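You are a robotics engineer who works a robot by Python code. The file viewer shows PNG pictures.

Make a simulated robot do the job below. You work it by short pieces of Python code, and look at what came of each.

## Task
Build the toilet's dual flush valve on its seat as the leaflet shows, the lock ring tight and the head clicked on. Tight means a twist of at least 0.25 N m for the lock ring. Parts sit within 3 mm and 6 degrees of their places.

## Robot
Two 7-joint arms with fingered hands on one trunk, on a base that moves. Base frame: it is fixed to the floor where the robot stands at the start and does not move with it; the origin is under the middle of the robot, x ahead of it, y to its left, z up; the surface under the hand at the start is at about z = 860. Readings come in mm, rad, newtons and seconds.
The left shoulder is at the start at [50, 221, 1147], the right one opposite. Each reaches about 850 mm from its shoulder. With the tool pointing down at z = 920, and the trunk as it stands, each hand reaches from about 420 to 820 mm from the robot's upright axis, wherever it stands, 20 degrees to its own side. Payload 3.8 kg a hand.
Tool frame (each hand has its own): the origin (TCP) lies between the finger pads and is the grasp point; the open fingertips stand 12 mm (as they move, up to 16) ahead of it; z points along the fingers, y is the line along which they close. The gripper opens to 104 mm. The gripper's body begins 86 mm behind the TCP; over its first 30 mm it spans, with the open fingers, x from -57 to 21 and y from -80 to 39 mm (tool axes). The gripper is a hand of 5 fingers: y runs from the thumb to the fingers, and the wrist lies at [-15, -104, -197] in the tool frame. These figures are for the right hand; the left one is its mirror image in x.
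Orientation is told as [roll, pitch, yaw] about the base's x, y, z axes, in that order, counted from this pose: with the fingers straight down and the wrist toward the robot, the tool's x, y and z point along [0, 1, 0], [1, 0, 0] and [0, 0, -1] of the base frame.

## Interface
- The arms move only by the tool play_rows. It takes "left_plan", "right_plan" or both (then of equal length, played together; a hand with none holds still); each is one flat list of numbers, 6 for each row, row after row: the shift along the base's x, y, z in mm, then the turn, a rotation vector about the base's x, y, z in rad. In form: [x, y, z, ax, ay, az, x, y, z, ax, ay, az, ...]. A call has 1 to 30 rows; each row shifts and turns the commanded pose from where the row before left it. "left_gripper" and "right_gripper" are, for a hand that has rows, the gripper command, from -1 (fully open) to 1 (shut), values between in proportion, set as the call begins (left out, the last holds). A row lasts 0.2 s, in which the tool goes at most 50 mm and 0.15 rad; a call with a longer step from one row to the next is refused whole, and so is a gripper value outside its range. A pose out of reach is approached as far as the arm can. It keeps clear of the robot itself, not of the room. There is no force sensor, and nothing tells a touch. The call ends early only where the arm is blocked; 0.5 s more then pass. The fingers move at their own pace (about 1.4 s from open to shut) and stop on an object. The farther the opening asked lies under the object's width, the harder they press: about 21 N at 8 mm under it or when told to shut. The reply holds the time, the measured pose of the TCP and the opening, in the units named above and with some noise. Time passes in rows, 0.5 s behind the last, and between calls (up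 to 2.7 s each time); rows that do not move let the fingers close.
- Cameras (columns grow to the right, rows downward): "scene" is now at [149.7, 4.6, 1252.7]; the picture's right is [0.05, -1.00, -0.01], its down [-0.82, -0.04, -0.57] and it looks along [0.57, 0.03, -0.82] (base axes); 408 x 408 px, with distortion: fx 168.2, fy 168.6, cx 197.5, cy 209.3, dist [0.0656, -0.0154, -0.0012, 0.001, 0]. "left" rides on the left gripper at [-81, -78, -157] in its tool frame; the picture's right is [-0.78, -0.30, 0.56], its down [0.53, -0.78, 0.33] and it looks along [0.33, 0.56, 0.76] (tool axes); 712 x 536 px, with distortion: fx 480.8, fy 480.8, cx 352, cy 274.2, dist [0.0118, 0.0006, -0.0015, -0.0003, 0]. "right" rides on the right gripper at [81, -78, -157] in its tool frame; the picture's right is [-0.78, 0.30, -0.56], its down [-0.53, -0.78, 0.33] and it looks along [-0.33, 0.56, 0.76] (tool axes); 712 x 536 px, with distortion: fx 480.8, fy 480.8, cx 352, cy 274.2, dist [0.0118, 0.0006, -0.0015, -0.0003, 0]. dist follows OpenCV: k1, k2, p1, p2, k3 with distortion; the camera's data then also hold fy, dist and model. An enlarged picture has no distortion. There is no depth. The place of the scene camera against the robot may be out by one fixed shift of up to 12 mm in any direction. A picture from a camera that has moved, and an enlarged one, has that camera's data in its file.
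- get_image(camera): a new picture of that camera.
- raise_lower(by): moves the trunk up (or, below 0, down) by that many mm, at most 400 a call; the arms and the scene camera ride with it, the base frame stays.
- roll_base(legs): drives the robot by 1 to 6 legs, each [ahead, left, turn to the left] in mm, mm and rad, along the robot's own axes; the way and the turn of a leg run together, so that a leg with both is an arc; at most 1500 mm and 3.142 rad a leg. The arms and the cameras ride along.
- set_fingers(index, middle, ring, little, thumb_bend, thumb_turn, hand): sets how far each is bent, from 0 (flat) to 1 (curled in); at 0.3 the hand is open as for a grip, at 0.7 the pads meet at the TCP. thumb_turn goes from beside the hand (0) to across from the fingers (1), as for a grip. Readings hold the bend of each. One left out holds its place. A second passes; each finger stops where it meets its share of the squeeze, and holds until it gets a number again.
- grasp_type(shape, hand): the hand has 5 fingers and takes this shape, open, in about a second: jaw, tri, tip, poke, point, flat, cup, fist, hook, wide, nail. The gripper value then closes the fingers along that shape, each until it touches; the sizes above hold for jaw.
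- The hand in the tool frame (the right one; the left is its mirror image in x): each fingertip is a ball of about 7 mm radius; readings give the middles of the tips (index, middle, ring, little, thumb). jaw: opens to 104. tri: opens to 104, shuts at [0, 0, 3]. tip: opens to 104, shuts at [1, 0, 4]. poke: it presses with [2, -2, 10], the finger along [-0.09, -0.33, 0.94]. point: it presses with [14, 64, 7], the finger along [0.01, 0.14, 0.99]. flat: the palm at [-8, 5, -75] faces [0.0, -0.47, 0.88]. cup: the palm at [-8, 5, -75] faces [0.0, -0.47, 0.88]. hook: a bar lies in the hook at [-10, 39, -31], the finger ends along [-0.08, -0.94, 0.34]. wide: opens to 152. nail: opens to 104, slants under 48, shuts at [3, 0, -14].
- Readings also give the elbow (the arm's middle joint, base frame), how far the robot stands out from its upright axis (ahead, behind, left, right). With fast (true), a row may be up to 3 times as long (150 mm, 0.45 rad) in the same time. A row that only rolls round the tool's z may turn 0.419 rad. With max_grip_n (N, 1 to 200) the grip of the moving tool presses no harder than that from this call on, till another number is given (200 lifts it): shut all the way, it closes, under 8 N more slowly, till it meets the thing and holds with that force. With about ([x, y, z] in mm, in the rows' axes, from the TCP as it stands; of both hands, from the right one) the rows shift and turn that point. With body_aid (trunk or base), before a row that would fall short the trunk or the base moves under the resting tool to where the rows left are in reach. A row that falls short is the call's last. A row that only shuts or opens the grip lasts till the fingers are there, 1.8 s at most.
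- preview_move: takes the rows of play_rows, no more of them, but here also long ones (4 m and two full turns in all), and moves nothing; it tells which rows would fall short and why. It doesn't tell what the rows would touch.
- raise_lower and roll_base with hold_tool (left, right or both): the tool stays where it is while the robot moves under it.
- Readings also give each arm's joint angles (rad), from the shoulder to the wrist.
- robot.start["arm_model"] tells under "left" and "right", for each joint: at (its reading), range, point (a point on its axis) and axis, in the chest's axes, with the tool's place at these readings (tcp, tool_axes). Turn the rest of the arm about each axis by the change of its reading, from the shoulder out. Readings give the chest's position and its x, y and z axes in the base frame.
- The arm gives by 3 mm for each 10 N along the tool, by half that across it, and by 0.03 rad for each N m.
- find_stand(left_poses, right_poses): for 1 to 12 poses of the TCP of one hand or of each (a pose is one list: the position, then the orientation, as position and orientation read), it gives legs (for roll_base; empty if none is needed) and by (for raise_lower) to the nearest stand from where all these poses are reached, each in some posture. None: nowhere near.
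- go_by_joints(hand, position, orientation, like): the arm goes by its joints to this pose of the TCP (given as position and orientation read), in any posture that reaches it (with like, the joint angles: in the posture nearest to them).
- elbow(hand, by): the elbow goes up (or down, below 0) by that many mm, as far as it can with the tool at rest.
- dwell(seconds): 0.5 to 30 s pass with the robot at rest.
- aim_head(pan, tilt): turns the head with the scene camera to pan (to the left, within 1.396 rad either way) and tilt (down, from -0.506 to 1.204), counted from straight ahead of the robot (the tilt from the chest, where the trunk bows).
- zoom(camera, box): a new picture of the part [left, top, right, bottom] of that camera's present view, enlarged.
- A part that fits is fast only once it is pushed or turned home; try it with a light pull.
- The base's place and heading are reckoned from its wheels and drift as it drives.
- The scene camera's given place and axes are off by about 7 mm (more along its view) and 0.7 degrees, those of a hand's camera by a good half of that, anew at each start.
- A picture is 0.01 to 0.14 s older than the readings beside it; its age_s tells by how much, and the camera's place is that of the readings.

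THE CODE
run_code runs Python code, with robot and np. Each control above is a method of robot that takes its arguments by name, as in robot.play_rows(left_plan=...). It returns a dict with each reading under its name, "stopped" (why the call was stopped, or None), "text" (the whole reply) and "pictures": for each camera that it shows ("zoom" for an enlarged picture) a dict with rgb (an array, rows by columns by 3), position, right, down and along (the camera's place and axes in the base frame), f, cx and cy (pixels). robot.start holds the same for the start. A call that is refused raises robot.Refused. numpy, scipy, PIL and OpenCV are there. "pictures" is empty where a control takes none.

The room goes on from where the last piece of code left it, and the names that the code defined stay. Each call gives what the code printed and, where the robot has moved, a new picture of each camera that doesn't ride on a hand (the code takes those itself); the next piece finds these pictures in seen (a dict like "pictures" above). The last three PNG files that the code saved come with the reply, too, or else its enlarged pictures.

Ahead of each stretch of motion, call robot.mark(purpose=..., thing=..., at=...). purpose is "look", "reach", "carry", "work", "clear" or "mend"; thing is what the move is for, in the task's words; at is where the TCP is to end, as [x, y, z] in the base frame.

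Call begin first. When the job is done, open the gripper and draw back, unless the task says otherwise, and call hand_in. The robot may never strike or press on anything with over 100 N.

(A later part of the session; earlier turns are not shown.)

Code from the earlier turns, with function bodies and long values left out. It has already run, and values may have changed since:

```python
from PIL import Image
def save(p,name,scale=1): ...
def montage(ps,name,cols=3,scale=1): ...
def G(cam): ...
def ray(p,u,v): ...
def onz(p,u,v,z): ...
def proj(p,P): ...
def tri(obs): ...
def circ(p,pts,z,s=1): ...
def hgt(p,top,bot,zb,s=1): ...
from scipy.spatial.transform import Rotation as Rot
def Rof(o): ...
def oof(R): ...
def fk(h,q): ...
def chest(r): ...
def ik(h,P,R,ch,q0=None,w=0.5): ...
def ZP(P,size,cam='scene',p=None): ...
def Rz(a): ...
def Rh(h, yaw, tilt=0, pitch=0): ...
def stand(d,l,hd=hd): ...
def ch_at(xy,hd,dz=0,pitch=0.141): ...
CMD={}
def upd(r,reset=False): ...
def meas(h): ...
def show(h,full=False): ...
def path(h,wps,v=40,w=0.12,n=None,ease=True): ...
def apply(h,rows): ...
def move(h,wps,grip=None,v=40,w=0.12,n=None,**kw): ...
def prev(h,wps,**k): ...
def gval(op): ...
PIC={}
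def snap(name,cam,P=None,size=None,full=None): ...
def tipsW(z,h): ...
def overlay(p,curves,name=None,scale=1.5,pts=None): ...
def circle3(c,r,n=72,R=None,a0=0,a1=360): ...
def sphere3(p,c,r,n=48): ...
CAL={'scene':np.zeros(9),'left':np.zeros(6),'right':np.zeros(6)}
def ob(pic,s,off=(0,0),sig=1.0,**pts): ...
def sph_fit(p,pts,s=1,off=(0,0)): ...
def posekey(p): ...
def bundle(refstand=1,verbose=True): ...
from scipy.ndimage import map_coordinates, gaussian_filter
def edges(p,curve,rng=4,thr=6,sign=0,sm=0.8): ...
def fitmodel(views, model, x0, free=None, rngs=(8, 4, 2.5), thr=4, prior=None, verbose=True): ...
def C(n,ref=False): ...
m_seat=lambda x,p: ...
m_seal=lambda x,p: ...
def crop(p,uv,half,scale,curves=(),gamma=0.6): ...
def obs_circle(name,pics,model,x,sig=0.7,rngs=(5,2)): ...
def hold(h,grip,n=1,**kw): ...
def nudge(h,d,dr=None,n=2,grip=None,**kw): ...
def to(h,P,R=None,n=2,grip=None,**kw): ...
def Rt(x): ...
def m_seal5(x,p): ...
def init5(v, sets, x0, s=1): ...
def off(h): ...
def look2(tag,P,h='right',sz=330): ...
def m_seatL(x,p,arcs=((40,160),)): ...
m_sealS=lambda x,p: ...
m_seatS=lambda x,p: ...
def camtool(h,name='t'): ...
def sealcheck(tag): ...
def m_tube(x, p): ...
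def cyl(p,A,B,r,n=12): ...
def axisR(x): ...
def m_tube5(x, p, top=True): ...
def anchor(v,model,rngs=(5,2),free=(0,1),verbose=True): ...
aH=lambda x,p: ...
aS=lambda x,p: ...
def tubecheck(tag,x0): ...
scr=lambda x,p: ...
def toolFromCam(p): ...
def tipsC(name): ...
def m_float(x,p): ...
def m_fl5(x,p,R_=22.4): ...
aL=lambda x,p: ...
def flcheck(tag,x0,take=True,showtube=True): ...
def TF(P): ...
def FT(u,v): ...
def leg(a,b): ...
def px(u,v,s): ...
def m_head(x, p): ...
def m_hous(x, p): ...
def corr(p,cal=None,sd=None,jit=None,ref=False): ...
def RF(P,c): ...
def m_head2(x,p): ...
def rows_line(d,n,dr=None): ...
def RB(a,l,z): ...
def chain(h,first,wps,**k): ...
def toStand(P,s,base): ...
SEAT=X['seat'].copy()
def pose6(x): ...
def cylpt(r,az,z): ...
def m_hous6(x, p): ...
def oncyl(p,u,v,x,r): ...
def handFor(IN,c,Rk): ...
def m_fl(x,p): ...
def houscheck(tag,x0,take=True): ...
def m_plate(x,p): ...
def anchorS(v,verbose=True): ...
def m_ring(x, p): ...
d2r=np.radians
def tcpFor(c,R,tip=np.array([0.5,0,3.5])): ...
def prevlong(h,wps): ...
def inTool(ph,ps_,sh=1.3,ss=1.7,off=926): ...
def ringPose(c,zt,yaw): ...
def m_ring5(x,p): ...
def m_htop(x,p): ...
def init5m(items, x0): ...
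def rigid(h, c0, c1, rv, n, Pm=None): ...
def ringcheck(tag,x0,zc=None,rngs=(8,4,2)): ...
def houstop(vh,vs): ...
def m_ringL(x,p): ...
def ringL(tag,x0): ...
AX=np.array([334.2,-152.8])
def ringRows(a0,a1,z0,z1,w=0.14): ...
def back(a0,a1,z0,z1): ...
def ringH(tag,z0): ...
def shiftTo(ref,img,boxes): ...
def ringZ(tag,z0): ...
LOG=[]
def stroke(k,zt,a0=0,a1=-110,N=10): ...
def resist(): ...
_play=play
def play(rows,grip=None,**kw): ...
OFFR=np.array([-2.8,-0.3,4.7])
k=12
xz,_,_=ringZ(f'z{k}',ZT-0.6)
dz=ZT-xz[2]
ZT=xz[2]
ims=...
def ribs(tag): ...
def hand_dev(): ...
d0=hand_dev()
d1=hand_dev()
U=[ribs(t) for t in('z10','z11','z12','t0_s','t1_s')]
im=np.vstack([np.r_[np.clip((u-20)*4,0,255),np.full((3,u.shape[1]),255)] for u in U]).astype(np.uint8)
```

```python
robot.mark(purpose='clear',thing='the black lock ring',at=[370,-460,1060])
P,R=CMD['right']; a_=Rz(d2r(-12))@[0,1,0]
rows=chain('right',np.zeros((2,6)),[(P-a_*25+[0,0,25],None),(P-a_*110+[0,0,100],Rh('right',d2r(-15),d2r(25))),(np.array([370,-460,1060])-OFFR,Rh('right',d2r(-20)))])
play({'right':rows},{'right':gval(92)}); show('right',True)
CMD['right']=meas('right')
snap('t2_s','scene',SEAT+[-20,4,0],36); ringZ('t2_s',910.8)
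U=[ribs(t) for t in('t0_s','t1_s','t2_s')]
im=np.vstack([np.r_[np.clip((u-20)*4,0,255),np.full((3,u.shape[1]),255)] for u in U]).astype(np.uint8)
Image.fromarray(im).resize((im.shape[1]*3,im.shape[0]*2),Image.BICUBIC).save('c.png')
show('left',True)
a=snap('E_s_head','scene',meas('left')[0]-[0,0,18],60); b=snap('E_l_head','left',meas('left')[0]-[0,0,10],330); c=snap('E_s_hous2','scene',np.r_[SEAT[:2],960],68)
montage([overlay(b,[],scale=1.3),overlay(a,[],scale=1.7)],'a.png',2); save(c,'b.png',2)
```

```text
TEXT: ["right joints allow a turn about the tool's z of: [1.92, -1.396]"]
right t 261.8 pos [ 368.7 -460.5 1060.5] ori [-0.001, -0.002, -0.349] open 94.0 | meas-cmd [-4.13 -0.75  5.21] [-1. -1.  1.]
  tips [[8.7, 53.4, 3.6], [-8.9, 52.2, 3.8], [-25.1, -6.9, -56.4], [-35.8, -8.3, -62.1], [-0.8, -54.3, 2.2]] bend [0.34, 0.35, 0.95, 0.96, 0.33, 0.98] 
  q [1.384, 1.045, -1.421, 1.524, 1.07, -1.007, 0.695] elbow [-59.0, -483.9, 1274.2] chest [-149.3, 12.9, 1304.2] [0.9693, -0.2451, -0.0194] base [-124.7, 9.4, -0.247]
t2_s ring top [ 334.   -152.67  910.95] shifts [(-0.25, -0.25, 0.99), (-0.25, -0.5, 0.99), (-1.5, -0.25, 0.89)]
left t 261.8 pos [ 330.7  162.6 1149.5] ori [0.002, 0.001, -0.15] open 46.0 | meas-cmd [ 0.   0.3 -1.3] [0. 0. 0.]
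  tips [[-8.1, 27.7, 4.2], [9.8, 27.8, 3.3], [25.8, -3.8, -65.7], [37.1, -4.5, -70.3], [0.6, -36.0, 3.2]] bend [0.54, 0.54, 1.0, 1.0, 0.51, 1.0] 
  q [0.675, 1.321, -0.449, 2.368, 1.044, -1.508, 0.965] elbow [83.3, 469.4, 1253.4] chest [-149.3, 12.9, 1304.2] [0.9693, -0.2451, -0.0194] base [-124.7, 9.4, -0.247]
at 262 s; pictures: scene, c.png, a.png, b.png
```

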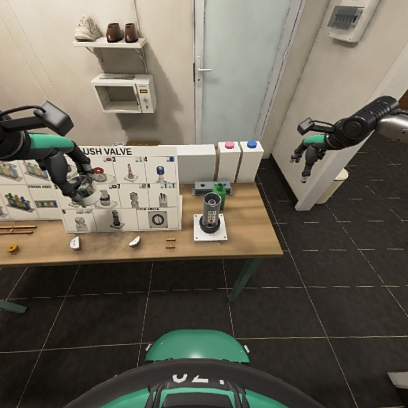

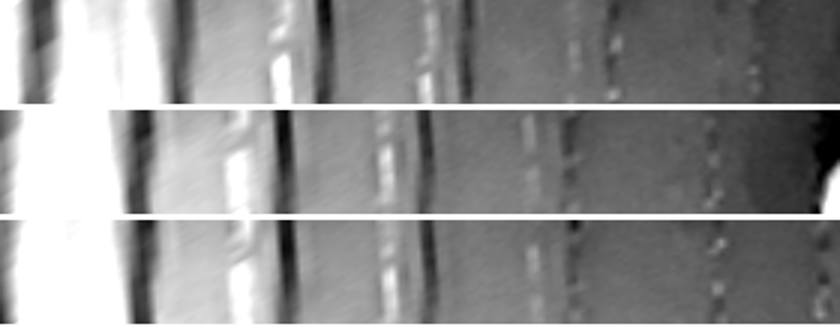

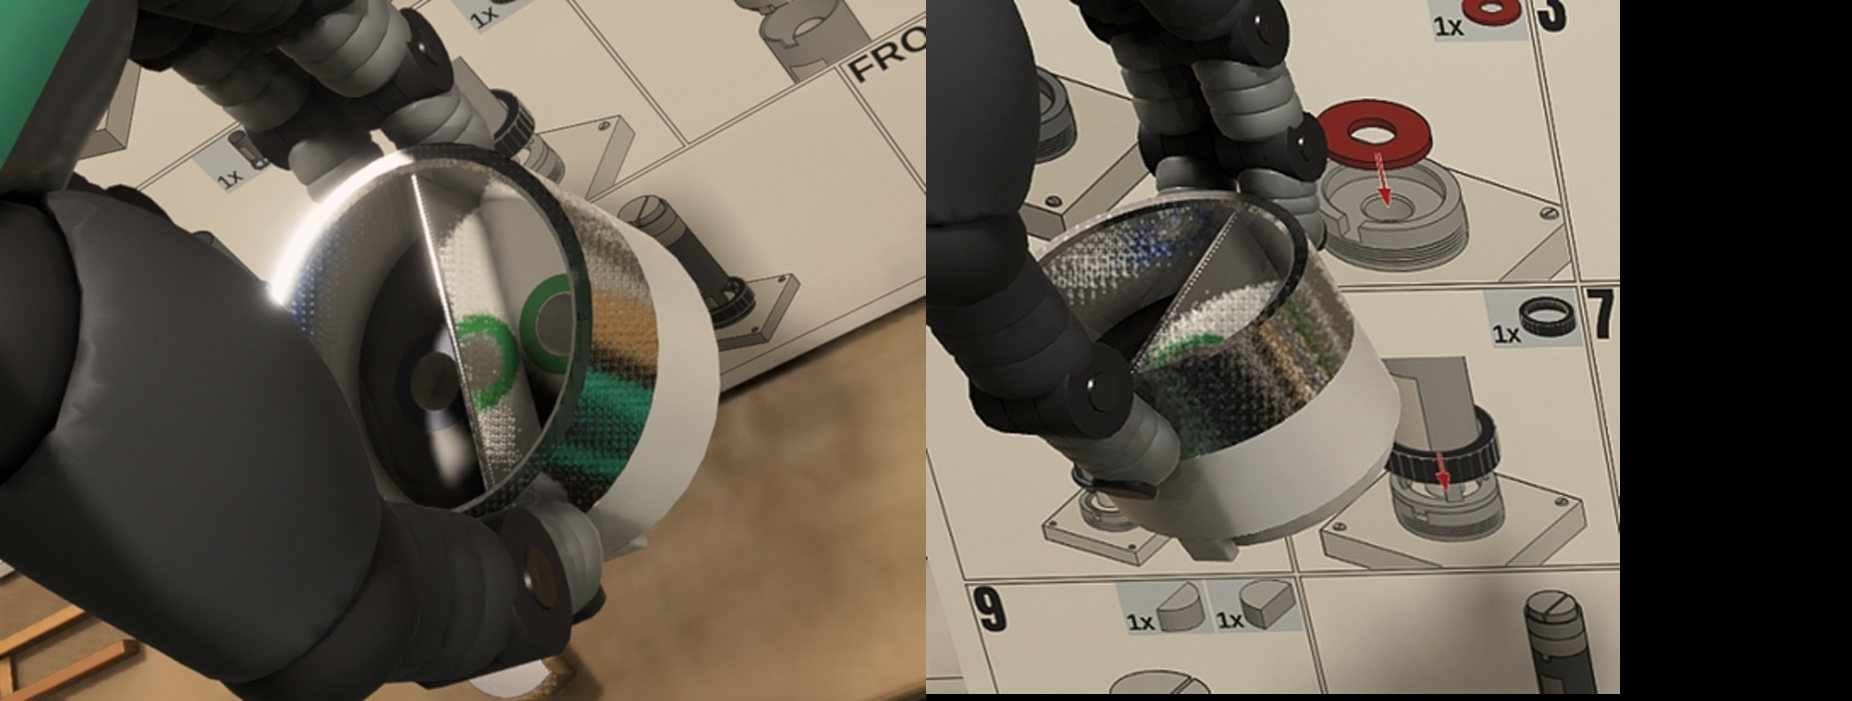

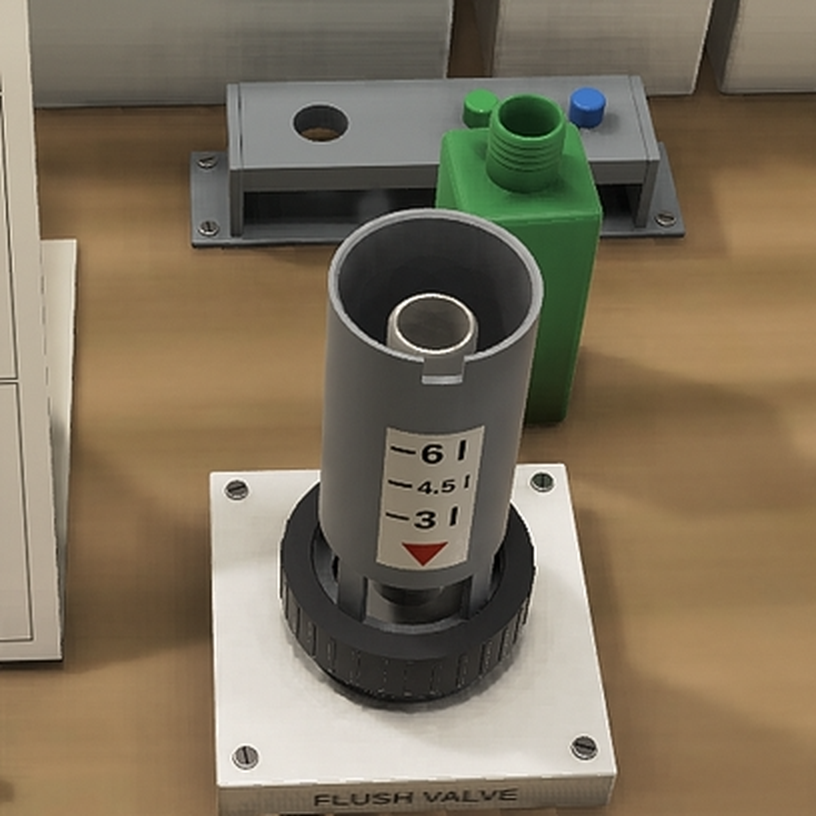

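```python
import inspect
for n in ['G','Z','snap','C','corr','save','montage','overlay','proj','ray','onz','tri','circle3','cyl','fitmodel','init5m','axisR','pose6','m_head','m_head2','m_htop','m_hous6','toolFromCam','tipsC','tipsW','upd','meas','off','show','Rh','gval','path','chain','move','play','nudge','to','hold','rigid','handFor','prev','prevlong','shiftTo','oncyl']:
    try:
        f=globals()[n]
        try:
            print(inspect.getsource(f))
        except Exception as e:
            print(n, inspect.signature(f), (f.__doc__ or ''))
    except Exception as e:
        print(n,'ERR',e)
print([k for k in PIC.keys() if k[0] in 'DE'])
```

```text
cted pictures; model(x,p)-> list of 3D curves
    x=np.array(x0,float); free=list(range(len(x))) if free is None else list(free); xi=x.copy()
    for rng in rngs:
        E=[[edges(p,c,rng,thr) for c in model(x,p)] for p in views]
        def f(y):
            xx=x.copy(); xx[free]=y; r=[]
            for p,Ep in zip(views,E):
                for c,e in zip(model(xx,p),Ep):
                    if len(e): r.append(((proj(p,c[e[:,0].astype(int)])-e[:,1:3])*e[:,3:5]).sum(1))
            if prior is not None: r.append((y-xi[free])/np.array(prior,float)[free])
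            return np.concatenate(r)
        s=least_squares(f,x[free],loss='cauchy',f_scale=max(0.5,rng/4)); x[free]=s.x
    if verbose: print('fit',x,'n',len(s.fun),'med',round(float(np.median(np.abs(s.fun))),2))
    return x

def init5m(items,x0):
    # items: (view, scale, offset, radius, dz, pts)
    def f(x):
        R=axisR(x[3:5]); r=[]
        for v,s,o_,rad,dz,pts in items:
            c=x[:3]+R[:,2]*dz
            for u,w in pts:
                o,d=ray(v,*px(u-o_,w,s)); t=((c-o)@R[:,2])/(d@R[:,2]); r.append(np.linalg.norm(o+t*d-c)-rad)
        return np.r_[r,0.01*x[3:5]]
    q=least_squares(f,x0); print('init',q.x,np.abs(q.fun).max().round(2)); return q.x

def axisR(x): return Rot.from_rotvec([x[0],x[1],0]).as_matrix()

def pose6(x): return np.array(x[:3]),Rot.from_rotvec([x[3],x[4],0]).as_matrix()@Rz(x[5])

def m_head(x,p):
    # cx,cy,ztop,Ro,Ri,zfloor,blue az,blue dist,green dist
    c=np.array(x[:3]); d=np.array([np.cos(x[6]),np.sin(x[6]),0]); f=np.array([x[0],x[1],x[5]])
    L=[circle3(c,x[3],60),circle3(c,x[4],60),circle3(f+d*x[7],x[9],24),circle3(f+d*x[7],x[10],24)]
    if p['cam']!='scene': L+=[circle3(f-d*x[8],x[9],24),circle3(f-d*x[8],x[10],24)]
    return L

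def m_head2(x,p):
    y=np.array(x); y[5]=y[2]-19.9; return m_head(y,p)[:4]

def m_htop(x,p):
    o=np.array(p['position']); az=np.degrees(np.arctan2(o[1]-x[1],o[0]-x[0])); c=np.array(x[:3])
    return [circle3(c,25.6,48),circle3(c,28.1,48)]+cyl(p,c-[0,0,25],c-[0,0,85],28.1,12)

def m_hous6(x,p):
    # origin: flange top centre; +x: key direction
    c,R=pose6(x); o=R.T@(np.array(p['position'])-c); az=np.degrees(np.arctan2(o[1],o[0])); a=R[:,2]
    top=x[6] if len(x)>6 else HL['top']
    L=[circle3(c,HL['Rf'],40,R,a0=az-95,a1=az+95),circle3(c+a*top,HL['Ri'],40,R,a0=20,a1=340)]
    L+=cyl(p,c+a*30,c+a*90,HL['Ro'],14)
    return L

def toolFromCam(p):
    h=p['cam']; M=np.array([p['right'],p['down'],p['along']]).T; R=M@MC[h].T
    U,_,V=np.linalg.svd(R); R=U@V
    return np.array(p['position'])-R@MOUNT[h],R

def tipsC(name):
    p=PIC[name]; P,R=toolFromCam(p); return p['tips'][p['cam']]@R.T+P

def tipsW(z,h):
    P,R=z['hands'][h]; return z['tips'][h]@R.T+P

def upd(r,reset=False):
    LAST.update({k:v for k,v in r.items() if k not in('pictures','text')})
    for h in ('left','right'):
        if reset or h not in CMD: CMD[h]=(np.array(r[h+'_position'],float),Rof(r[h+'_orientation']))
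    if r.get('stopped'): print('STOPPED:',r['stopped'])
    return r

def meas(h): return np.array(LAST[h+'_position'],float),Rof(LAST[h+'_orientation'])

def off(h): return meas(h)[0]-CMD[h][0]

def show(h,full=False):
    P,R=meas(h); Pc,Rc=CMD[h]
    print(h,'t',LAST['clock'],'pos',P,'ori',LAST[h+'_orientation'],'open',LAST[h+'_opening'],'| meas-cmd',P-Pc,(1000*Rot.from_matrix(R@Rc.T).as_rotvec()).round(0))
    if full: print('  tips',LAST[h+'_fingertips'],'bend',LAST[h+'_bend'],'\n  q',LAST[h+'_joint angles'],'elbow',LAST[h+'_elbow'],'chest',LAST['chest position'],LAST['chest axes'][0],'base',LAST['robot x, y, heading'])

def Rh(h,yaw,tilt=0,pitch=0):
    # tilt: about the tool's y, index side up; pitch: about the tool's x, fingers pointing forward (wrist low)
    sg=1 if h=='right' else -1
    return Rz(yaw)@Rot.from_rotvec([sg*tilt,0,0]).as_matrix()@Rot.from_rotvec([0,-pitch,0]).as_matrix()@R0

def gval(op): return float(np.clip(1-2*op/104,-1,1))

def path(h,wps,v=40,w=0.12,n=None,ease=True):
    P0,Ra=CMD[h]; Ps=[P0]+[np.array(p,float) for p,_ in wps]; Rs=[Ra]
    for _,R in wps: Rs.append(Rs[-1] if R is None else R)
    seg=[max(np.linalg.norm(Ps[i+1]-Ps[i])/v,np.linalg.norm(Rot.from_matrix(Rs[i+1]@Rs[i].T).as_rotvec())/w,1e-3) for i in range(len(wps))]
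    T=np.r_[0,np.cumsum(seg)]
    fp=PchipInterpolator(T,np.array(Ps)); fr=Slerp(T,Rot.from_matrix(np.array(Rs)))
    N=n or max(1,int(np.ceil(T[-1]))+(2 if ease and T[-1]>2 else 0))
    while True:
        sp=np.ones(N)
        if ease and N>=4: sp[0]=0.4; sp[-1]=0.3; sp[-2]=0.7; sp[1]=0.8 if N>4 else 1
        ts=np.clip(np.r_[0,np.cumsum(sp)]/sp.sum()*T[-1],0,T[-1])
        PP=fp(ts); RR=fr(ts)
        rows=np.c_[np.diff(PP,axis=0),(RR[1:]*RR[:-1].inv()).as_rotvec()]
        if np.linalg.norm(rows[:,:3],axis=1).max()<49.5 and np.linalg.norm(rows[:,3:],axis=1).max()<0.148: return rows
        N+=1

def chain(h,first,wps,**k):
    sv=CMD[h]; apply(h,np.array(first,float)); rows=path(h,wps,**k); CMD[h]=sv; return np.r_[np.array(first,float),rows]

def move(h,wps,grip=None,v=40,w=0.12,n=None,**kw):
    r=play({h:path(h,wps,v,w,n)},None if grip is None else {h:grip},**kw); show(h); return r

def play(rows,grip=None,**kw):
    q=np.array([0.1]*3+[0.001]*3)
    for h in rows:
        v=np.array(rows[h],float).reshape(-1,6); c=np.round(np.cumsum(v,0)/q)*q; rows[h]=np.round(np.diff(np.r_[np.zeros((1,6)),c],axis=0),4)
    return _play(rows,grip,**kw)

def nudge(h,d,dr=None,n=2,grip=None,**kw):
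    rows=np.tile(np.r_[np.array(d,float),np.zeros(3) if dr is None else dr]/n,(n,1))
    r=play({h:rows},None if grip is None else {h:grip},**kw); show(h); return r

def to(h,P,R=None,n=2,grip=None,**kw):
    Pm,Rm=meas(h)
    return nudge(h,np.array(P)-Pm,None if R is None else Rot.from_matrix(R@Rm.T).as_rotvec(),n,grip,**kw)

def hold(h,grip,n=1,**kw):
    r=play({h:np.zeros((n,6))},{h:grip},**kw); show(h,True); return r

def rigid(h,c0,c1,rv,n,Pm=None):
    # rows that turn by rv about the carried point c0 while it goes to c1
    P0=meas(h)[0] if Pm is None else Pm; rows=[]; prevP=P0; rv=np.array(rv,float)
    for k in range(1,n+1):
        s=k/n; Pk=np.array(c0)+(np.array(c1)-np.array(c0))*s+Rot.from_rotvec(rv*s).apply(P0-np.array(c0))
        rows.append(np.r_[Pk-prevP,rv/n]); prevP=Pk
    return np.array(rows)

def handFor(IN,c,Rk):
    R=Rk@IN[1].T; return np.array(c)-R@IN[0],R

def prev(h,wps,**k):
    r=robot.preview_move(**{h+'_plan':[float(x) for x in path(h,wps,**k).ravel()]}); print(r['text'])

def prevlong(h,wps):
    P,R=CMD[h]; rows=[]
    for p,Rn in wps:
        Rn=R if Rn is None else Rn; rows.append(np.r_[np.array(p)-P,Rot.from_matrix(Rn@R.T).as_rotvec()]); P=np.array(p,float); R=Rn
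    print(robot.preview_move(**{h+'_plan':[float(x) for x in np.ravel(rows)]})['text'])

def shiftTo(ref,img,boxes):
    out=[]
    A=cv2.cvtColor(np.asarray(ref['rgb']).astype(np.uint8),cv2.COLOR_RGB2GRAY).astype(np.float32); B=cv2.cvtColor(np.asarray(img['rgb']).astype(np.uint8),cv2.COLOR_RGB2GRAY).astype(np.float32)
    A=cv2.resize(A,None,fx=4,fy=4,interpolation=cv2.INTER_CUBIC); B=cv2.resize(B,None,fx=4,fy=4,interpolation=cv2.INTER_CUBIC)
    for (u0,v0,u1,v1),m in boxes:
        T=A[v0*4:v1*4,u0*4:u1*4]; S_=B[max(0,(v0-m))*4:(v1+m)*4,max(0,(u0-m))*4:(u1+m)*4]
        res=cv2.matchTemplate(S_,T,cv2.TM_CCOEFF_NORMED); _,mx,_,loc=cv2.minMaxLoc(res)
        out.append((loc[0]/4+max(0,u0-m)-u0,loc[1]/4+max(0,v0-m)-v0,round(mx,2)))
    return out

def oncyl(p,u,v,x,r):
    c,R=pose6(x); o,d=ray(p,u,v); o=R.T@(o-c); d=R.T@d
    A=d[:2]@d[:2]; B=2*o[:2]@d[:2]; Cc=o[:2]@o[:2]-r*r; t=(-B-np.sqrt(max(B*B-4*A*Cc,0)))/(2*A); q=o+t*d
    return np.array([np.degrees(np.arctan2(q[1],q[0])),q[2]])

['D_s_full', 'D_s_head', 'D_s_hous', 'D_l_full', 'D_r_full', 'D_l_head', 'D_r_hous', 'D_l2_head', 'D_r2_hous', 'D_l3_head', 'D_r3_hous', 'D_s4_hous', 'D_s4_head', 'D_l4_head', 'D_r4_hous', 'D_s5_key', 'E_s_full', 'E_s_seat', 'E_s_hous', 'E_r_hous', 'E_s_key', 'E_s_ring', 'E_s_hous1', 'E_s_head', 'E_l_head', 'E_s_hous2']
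at 262 s; pictures: none, as the robot has not moved
```

```python
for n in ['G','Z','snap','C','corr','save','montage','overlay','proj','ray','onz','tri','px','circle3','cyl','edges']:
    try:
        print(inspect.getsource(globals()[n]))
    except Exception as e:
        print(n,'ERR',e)
print(CAL)
show('left',True); show('right',True)
print(CMD)
save(PIC['E_s_head'],'a',1); save(PIC['E_l_head'],'b',1); save(PIC['E_s_hous2'],'c',1)
```

```text
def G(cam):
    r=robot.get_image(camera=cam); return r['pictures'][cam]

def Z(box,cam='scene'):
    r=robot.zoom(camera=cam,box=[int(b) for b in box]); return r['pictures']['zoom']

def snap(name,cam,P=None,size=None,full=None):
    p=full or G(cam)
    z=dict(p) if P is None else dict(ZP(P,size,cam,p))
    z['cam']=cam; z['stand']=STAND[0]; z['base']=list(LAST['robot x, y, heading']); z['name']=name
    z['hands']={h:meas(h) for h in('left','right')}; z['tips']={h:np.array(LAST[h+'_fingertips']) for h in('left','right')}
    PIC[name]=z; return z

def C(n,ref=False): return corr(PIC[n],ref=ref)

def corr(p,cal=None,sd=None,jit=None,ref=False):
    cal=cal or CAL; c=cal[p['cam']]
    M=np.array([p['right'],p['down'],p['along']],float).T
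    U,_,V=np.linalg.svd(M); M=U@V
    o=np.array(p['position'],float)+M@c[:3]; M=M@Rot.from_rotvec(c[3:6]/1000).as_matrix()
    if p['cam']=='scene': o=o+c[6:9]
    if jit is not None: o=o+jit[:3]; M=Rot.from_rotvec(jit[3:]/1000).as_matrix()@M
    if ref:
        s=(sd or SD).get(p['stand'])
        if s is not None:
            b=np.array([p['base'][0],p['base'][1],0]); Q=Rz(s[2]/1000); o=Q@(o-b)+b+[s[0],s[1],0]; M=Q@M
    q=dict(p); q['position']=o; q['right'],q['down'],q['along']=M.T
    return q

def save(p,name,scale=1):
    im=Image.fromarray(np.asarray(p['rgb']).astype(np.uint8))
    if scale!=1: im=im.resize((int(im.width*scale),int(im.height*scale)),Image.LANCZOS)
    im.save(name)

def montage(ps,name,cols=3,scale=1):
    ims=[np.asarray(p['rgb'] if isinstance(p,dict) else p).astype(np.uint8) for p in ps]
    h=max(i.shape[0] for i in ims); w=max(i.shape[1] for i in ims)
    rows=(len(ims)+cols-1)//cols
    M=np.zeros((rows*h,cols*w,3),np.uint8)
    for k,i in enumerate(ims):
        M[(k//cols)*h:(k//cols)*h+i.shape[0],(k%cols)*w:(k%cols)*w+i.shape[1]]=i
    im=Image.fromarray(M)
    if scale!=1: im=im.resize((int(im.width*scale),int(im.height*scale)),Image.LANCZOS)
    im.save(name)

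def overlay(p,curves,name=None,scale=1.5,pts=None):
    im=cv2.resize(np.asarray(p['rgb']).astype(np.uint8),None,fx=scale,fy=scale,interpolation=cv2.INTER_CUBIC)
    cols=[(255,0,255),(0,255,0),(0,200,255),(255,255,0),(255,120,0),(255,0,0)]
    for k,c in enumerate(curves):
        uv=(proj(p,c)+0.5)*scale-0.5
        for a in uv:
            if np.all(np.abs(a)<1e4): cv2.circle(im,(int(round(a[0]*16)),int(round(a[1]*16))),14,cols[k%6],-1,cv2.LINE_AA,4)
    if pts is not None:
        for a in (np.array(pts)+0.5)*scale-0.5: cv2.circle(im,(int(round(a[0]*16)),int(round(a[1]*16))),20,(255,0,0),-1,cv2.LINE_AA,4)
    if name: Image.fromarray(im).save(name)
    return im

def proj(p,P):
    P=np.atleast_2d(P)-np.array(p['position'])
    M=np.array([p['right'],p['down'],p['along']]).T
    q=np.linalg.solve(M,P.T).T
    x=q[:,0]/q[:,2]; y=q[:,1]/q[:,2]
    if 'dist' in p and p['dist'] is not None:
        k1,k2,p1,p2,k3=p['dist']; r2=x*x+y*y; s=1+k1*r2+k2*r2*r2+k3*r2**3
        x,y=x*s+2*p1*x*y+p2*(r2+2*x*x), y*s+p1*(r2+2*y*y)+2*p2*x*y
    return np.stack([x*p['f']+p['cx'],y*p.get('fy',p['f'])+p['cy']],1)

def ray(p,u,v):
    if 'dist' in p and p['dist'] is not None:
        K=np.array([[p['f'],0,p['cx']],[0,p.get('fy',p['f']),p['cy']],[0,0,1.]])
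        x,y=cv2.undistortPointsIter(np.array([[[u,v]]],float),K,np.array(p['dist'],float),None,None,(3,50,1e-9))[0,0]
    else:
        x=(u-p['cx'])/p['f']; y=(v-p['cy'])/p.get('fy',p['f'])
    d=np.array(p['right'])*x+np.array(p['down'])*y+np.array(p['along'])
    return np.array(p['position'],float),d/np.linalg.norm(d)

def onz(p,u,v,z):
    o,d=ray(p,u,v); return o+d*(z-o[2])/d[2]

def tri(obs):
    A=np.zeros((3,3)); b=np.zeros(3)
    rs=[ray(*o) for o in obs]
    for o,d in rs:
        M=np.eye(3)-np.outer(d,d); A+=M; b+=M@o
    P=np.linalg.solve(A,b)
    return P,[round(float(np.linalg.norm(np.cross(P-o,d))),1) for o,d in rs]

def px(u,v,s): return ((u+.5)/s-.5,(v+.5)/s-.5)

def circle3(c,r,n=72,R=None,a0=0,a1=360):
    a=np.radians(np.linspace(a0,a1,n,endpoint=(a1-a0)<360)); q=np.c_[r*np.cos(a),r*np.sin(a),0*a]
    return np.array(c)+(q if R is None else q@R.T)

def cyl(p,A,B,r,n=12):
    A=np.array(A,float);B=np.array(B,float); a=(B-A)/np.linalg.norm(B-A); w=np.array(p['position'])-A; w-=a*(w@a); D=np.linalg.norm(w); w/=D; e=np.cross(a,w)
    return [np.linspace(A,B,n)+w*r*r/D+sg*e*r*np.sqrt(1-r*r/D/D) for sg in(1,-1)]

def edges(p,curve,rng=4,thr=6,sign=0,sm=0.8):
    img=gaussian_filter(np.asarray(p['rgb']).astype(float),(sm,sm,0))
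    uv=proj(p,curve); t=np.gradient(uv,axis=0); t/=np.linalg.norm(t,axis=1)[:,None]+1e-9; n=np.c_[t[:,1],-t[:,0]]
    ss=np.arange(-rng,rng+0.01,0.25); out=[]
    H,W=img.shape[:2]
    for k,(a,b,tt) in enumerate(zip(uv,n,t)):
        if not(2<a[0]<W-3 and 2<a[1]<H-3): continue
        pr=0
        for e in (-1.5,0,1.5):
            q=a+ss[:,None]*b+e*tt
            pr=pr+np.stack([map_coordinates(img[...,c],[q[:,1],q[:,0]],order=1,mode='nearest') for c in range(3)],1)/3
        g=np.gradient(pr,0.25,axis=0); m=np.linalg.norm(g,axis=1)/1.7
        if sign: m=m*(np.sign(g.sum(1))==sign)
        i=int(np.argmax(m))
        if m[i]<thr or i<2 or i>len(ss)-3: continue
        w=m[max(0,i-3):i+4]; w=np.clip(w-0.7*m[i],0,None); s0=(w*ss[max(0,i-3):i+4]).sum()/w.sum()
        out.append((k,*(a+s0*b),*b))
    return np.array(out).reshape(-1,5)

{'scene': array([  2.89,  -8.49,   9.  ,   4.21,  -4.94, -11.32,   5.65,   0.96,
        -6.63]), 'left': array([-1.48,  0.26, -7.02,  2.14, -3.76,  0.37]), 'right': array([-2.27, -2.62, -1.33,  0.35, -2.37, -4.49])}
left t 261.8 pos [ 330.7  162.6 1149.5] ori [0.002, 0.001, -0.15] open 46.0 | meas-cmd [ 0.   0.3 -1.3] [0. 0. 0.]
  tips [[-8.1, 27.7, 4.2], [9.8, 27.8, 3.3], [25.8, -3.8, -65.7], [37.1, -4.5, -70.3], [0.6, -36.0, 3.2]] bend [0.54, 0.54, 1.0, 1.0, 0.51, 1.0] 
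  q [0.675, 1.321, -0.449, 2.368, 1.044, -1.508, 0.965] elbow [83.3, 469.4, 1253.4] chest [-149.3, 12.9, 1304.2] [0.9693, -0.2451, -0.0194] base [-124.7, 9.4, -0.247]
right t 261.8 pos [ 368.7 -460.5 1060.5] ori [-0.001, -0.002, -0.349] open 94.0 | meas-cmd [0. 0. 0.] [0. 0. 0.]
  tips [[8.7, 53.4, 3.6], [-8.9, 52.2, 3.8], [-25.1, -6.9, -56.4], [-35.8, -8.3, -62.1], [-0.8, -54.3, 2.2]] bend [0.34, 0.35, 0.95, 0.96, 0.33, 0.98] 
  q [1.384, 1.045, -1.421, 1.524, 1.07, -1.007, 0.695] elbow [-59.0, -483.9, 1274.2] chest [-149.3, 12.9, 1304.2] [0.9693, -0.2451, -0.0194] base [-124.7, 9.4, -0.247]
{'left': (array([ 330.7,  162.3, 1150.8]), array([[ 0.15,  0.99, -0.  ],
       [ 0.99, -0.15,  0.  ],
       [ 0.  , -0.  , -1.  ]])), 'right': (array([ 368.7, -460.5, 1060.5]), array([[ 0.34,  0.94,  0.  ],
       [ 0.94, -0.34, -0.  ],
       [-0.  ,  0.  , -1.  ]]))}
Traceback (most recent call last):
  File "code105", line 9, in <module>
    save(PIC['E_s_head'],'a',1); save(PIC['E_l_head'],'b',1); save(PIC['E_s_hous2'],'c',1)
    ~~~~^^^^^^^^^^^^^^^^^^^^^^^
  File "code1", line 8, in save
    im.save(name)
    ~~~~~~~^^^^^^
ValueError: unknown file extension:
at 262 s; pictures: none, as the robot has not moved
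```

```python
save(PIC['E_s_head'],'a.png',1.5); save(PIC['E_l_head'],'b.png',1.5); save(PIC['E_s_hous2'],'c.png',1.5)
for n in ['E_s_head','E_l_head','E_s_hous2']: print(n,np.shape(PIC[n]['rgb']),PIC[n]['f'],PIC[n]['position'])
```

```text
E_s_head (408, 408, 3) 1165.7 [ -29.7  -16.7 1417.9]
E_l_head (539, 712, 3) 1038.9 [ 241.1   91.  1307.8]
E_s_hous2 (408, 408, 3) 1013.7 [ -29.7  -16.7 1417.9]
at 262 s; pictures: a.png, b.png, c.png
```

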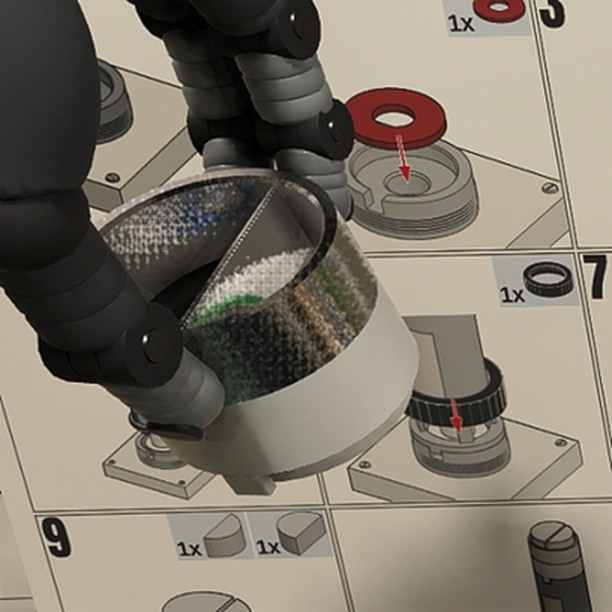

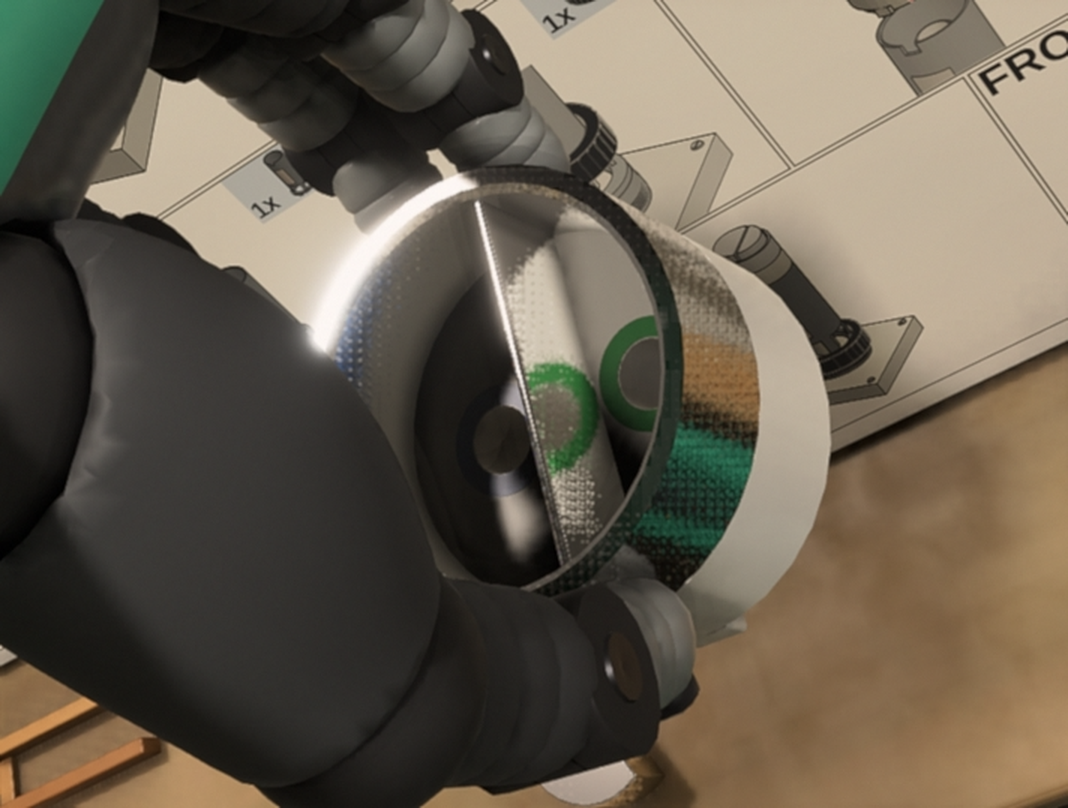

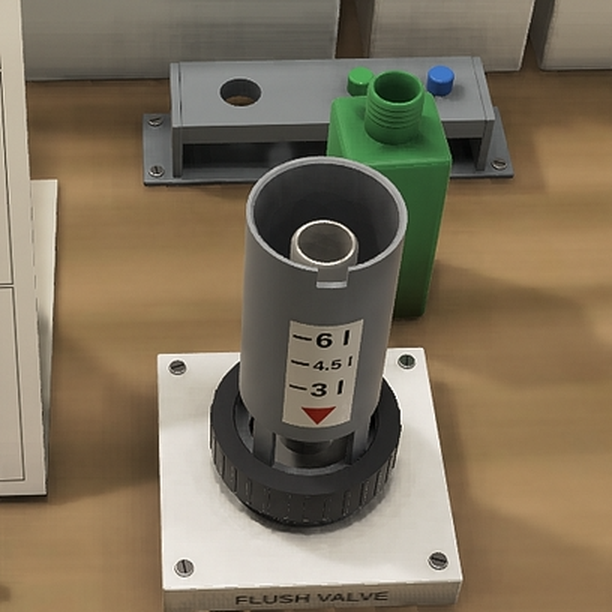

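```python
def m_head6(x,p):
    c,R=pose6(x); o=R.T@(np.array(p['position'])-c); az=np.degrees(np.arctan2(o[1],o[0])); a=R[:,2]
    h1=x[6] if len(x)>6 else 20; h2=x[7] if len(x)>7 else 42
    L=[circle3(c,28,60,R),circle3(c,25.4,60,R),circle3(c-a*h1,28,40,R,a0=az-80,a1=az+80),circle3(c-a*h2,28,40,R,a0=az-80,a1=az+80)]
    L+=cyl(p,c-a*3,c-a*40,28,14)
    return L
vs=C('E_s_head'); vl=C('E_l_head')
P,R=meas('left'); c0=P+R@np.array([0,-3,-6.])
x0=np.r_[c0,0,0,-0.15+np.radians(171.5),20,42]
overlay(vs,m_head6(x0,vs),'a.png',2); overlay(vl,m_head6(x0,vl),'b.png',1.5)
print(x0)
```

```text
[ 327.74  163.04 1155.5     0.      0.      2.84   20.     42.  ]
at 262 s; pictures: a.png, b.png
```

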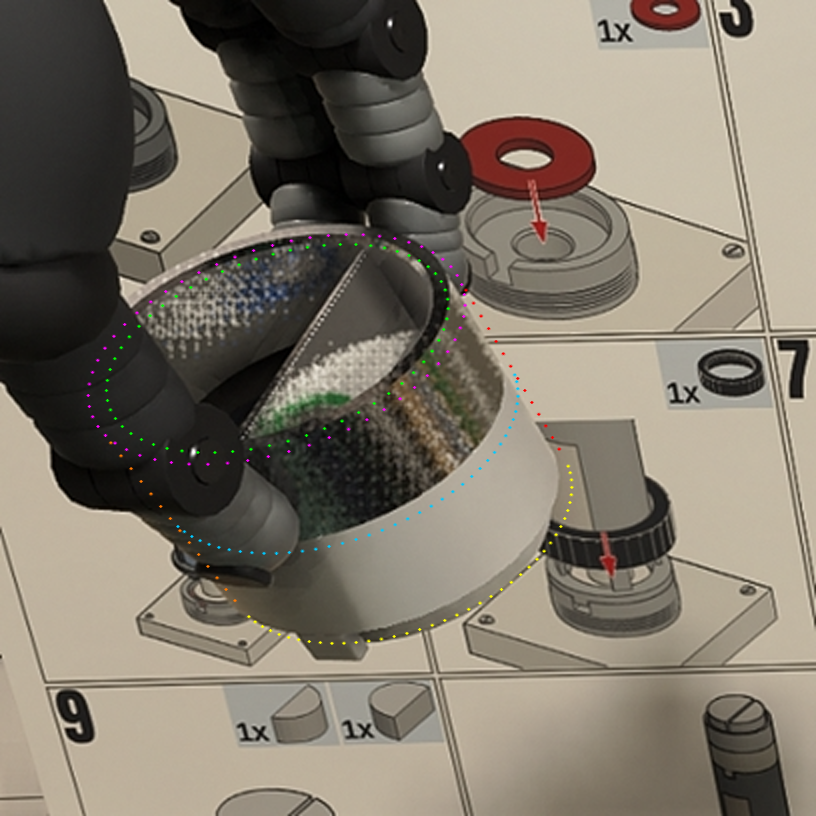

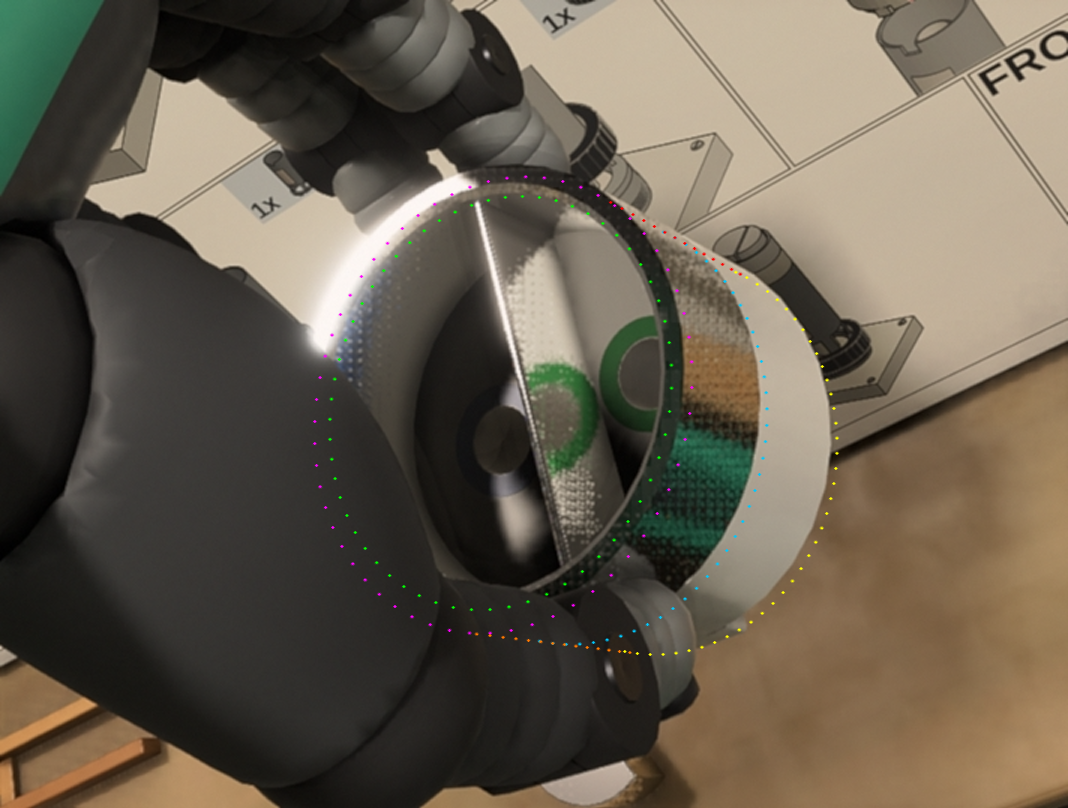

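```python
def m_head6(x,p):
    c,R=pose6(x); o=R.T@(np.array(p['position'])-c); az=np.degrees(np.arctan2(o[1],o[0])); a=R[:,2]
    h1=x[6] if len(x)>6 else 20; h2=x[7] if len(x)>7 else 42
    if p['cam']=='left':
        L=[circle3(c,28,50,R,a0=35,a1=240),circle3(c,25.4,50,R,a0=35,a1=220),circle3(c-a*h1,28,30,R,a0=40,a1=125),circle3(c-a*h2,28,30,R,a0=30,a1=125)]
    else:
        L=[circle3(c,28,50,R,a0=25,a1=270),circle3(c,25.4,50,R,a0=25,a1=270),circle3(c-a*h1,28,30,R,a0=20,a1=az+80),circle3(c-a*h2,28,40,R,a0=-20,a1=az+80)]
    return L
xs=init5m([(vs,2,0,28,0,[(140,290),(200,252),(270,231),(340,225),(400,233),(440,258),(452,290),(430,345),(380,393),(310,428),(255,443)]),
 (vs,2,0,28,-20,[(505,385),(495,420),(460,467),(410,502),(350,528),(305,538)]),
 (vl,1.5,0,28,0,[(470,172),(530,166),(600,190),(655,250),(680,340),(676,440),(640,520),(570,588)]),
 (vl,1.5,0,28,-20,[(700,250),(740,310),(759,400),(752,480),(715,555)]),
 (vl,1.5,0,28,-42,[(770,295),(815,360),(830,440),(820,510),(770,592)])],np.r_[c0,0,0])
x1=np.r_[xs,x0[5:]]
x1=fitmodel([vs,vl],m_head6,x1,free=[0,1,2,3,4,6,7],rngs=[3,2])
xl=fitmodel([vl],m_head6,x1,free=[0,1,2,3,4],rngs=[3,2])
xs_=fitmodel([vs],m_head6,x1,free=[0,1,2,3,4],rngs=[3,2])
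overlay(vs,m_head6(xs_,vs),'a.png',2); overlay(vl,m_head6(xl,vl),'b.png',1.5)
```

```text
init [ 327.48  162.96 1158.42   -0.      0.  ] 0.94
fit [ 327.12  162.91 1158.71    0.02    0.02    2.84   19.85   41.9 ] n 181 med 0.45
fit [ 328.64  163.34 1156.09    0.02    0.01    2.84   19.85   41.9 ] n 86 med 0.39
fit [ 327.37  164.23 1157.98   -0.     -0.01    2.84   19.85   41.9 ] n 153 med 0.15
at 262 s; pictures: a.png, b.png
```

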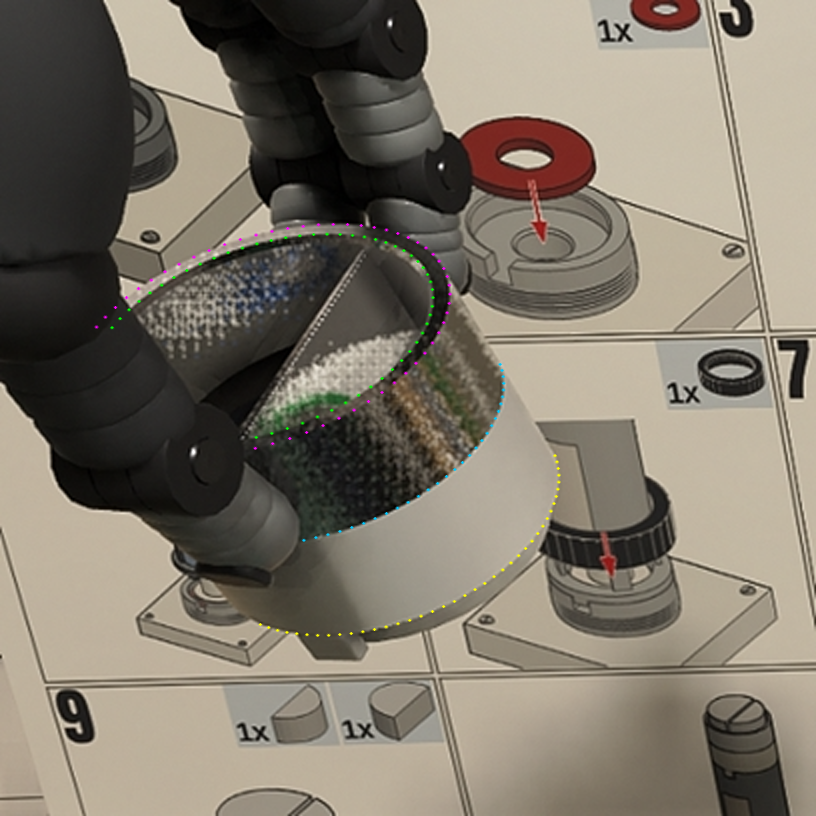

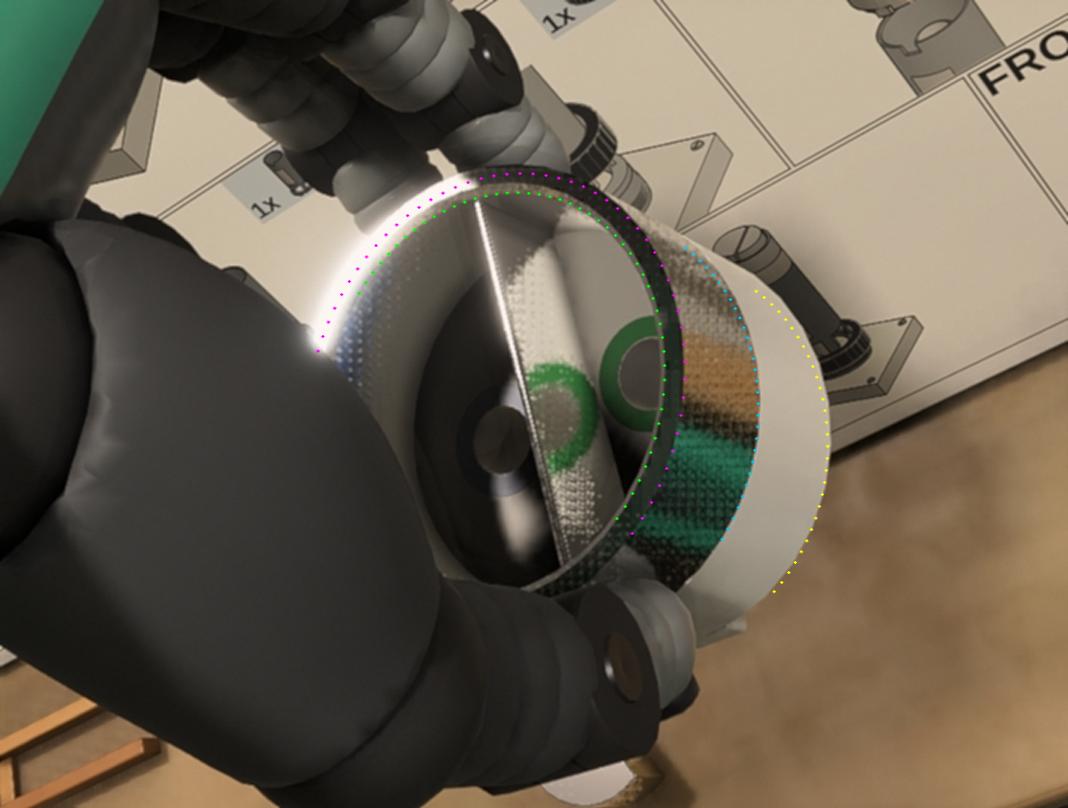

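```python
c,Rk=pose6(xs_)
kp=c+Rk@np.array([26,0,-45.])
snap('F_s_key','scene',kp,45)
snap('F_s_notch','scene',np.array([334.8,-152.8,1022]),75)
snap('F_l_head','left',c-[0,0,20],90)
save(PIC['F_s_key'],'a.png',2); save(PIC['F_s_notch'],'b.png',2); save(PIC['F_l_head'],'c.png',1.5)
print(PIC['F_s_key']['f'],PIC['F_s_notch']['f'])
```

```text
1554.3 920.0
at 262 s; pictures: a.png, b.png, c.png
```

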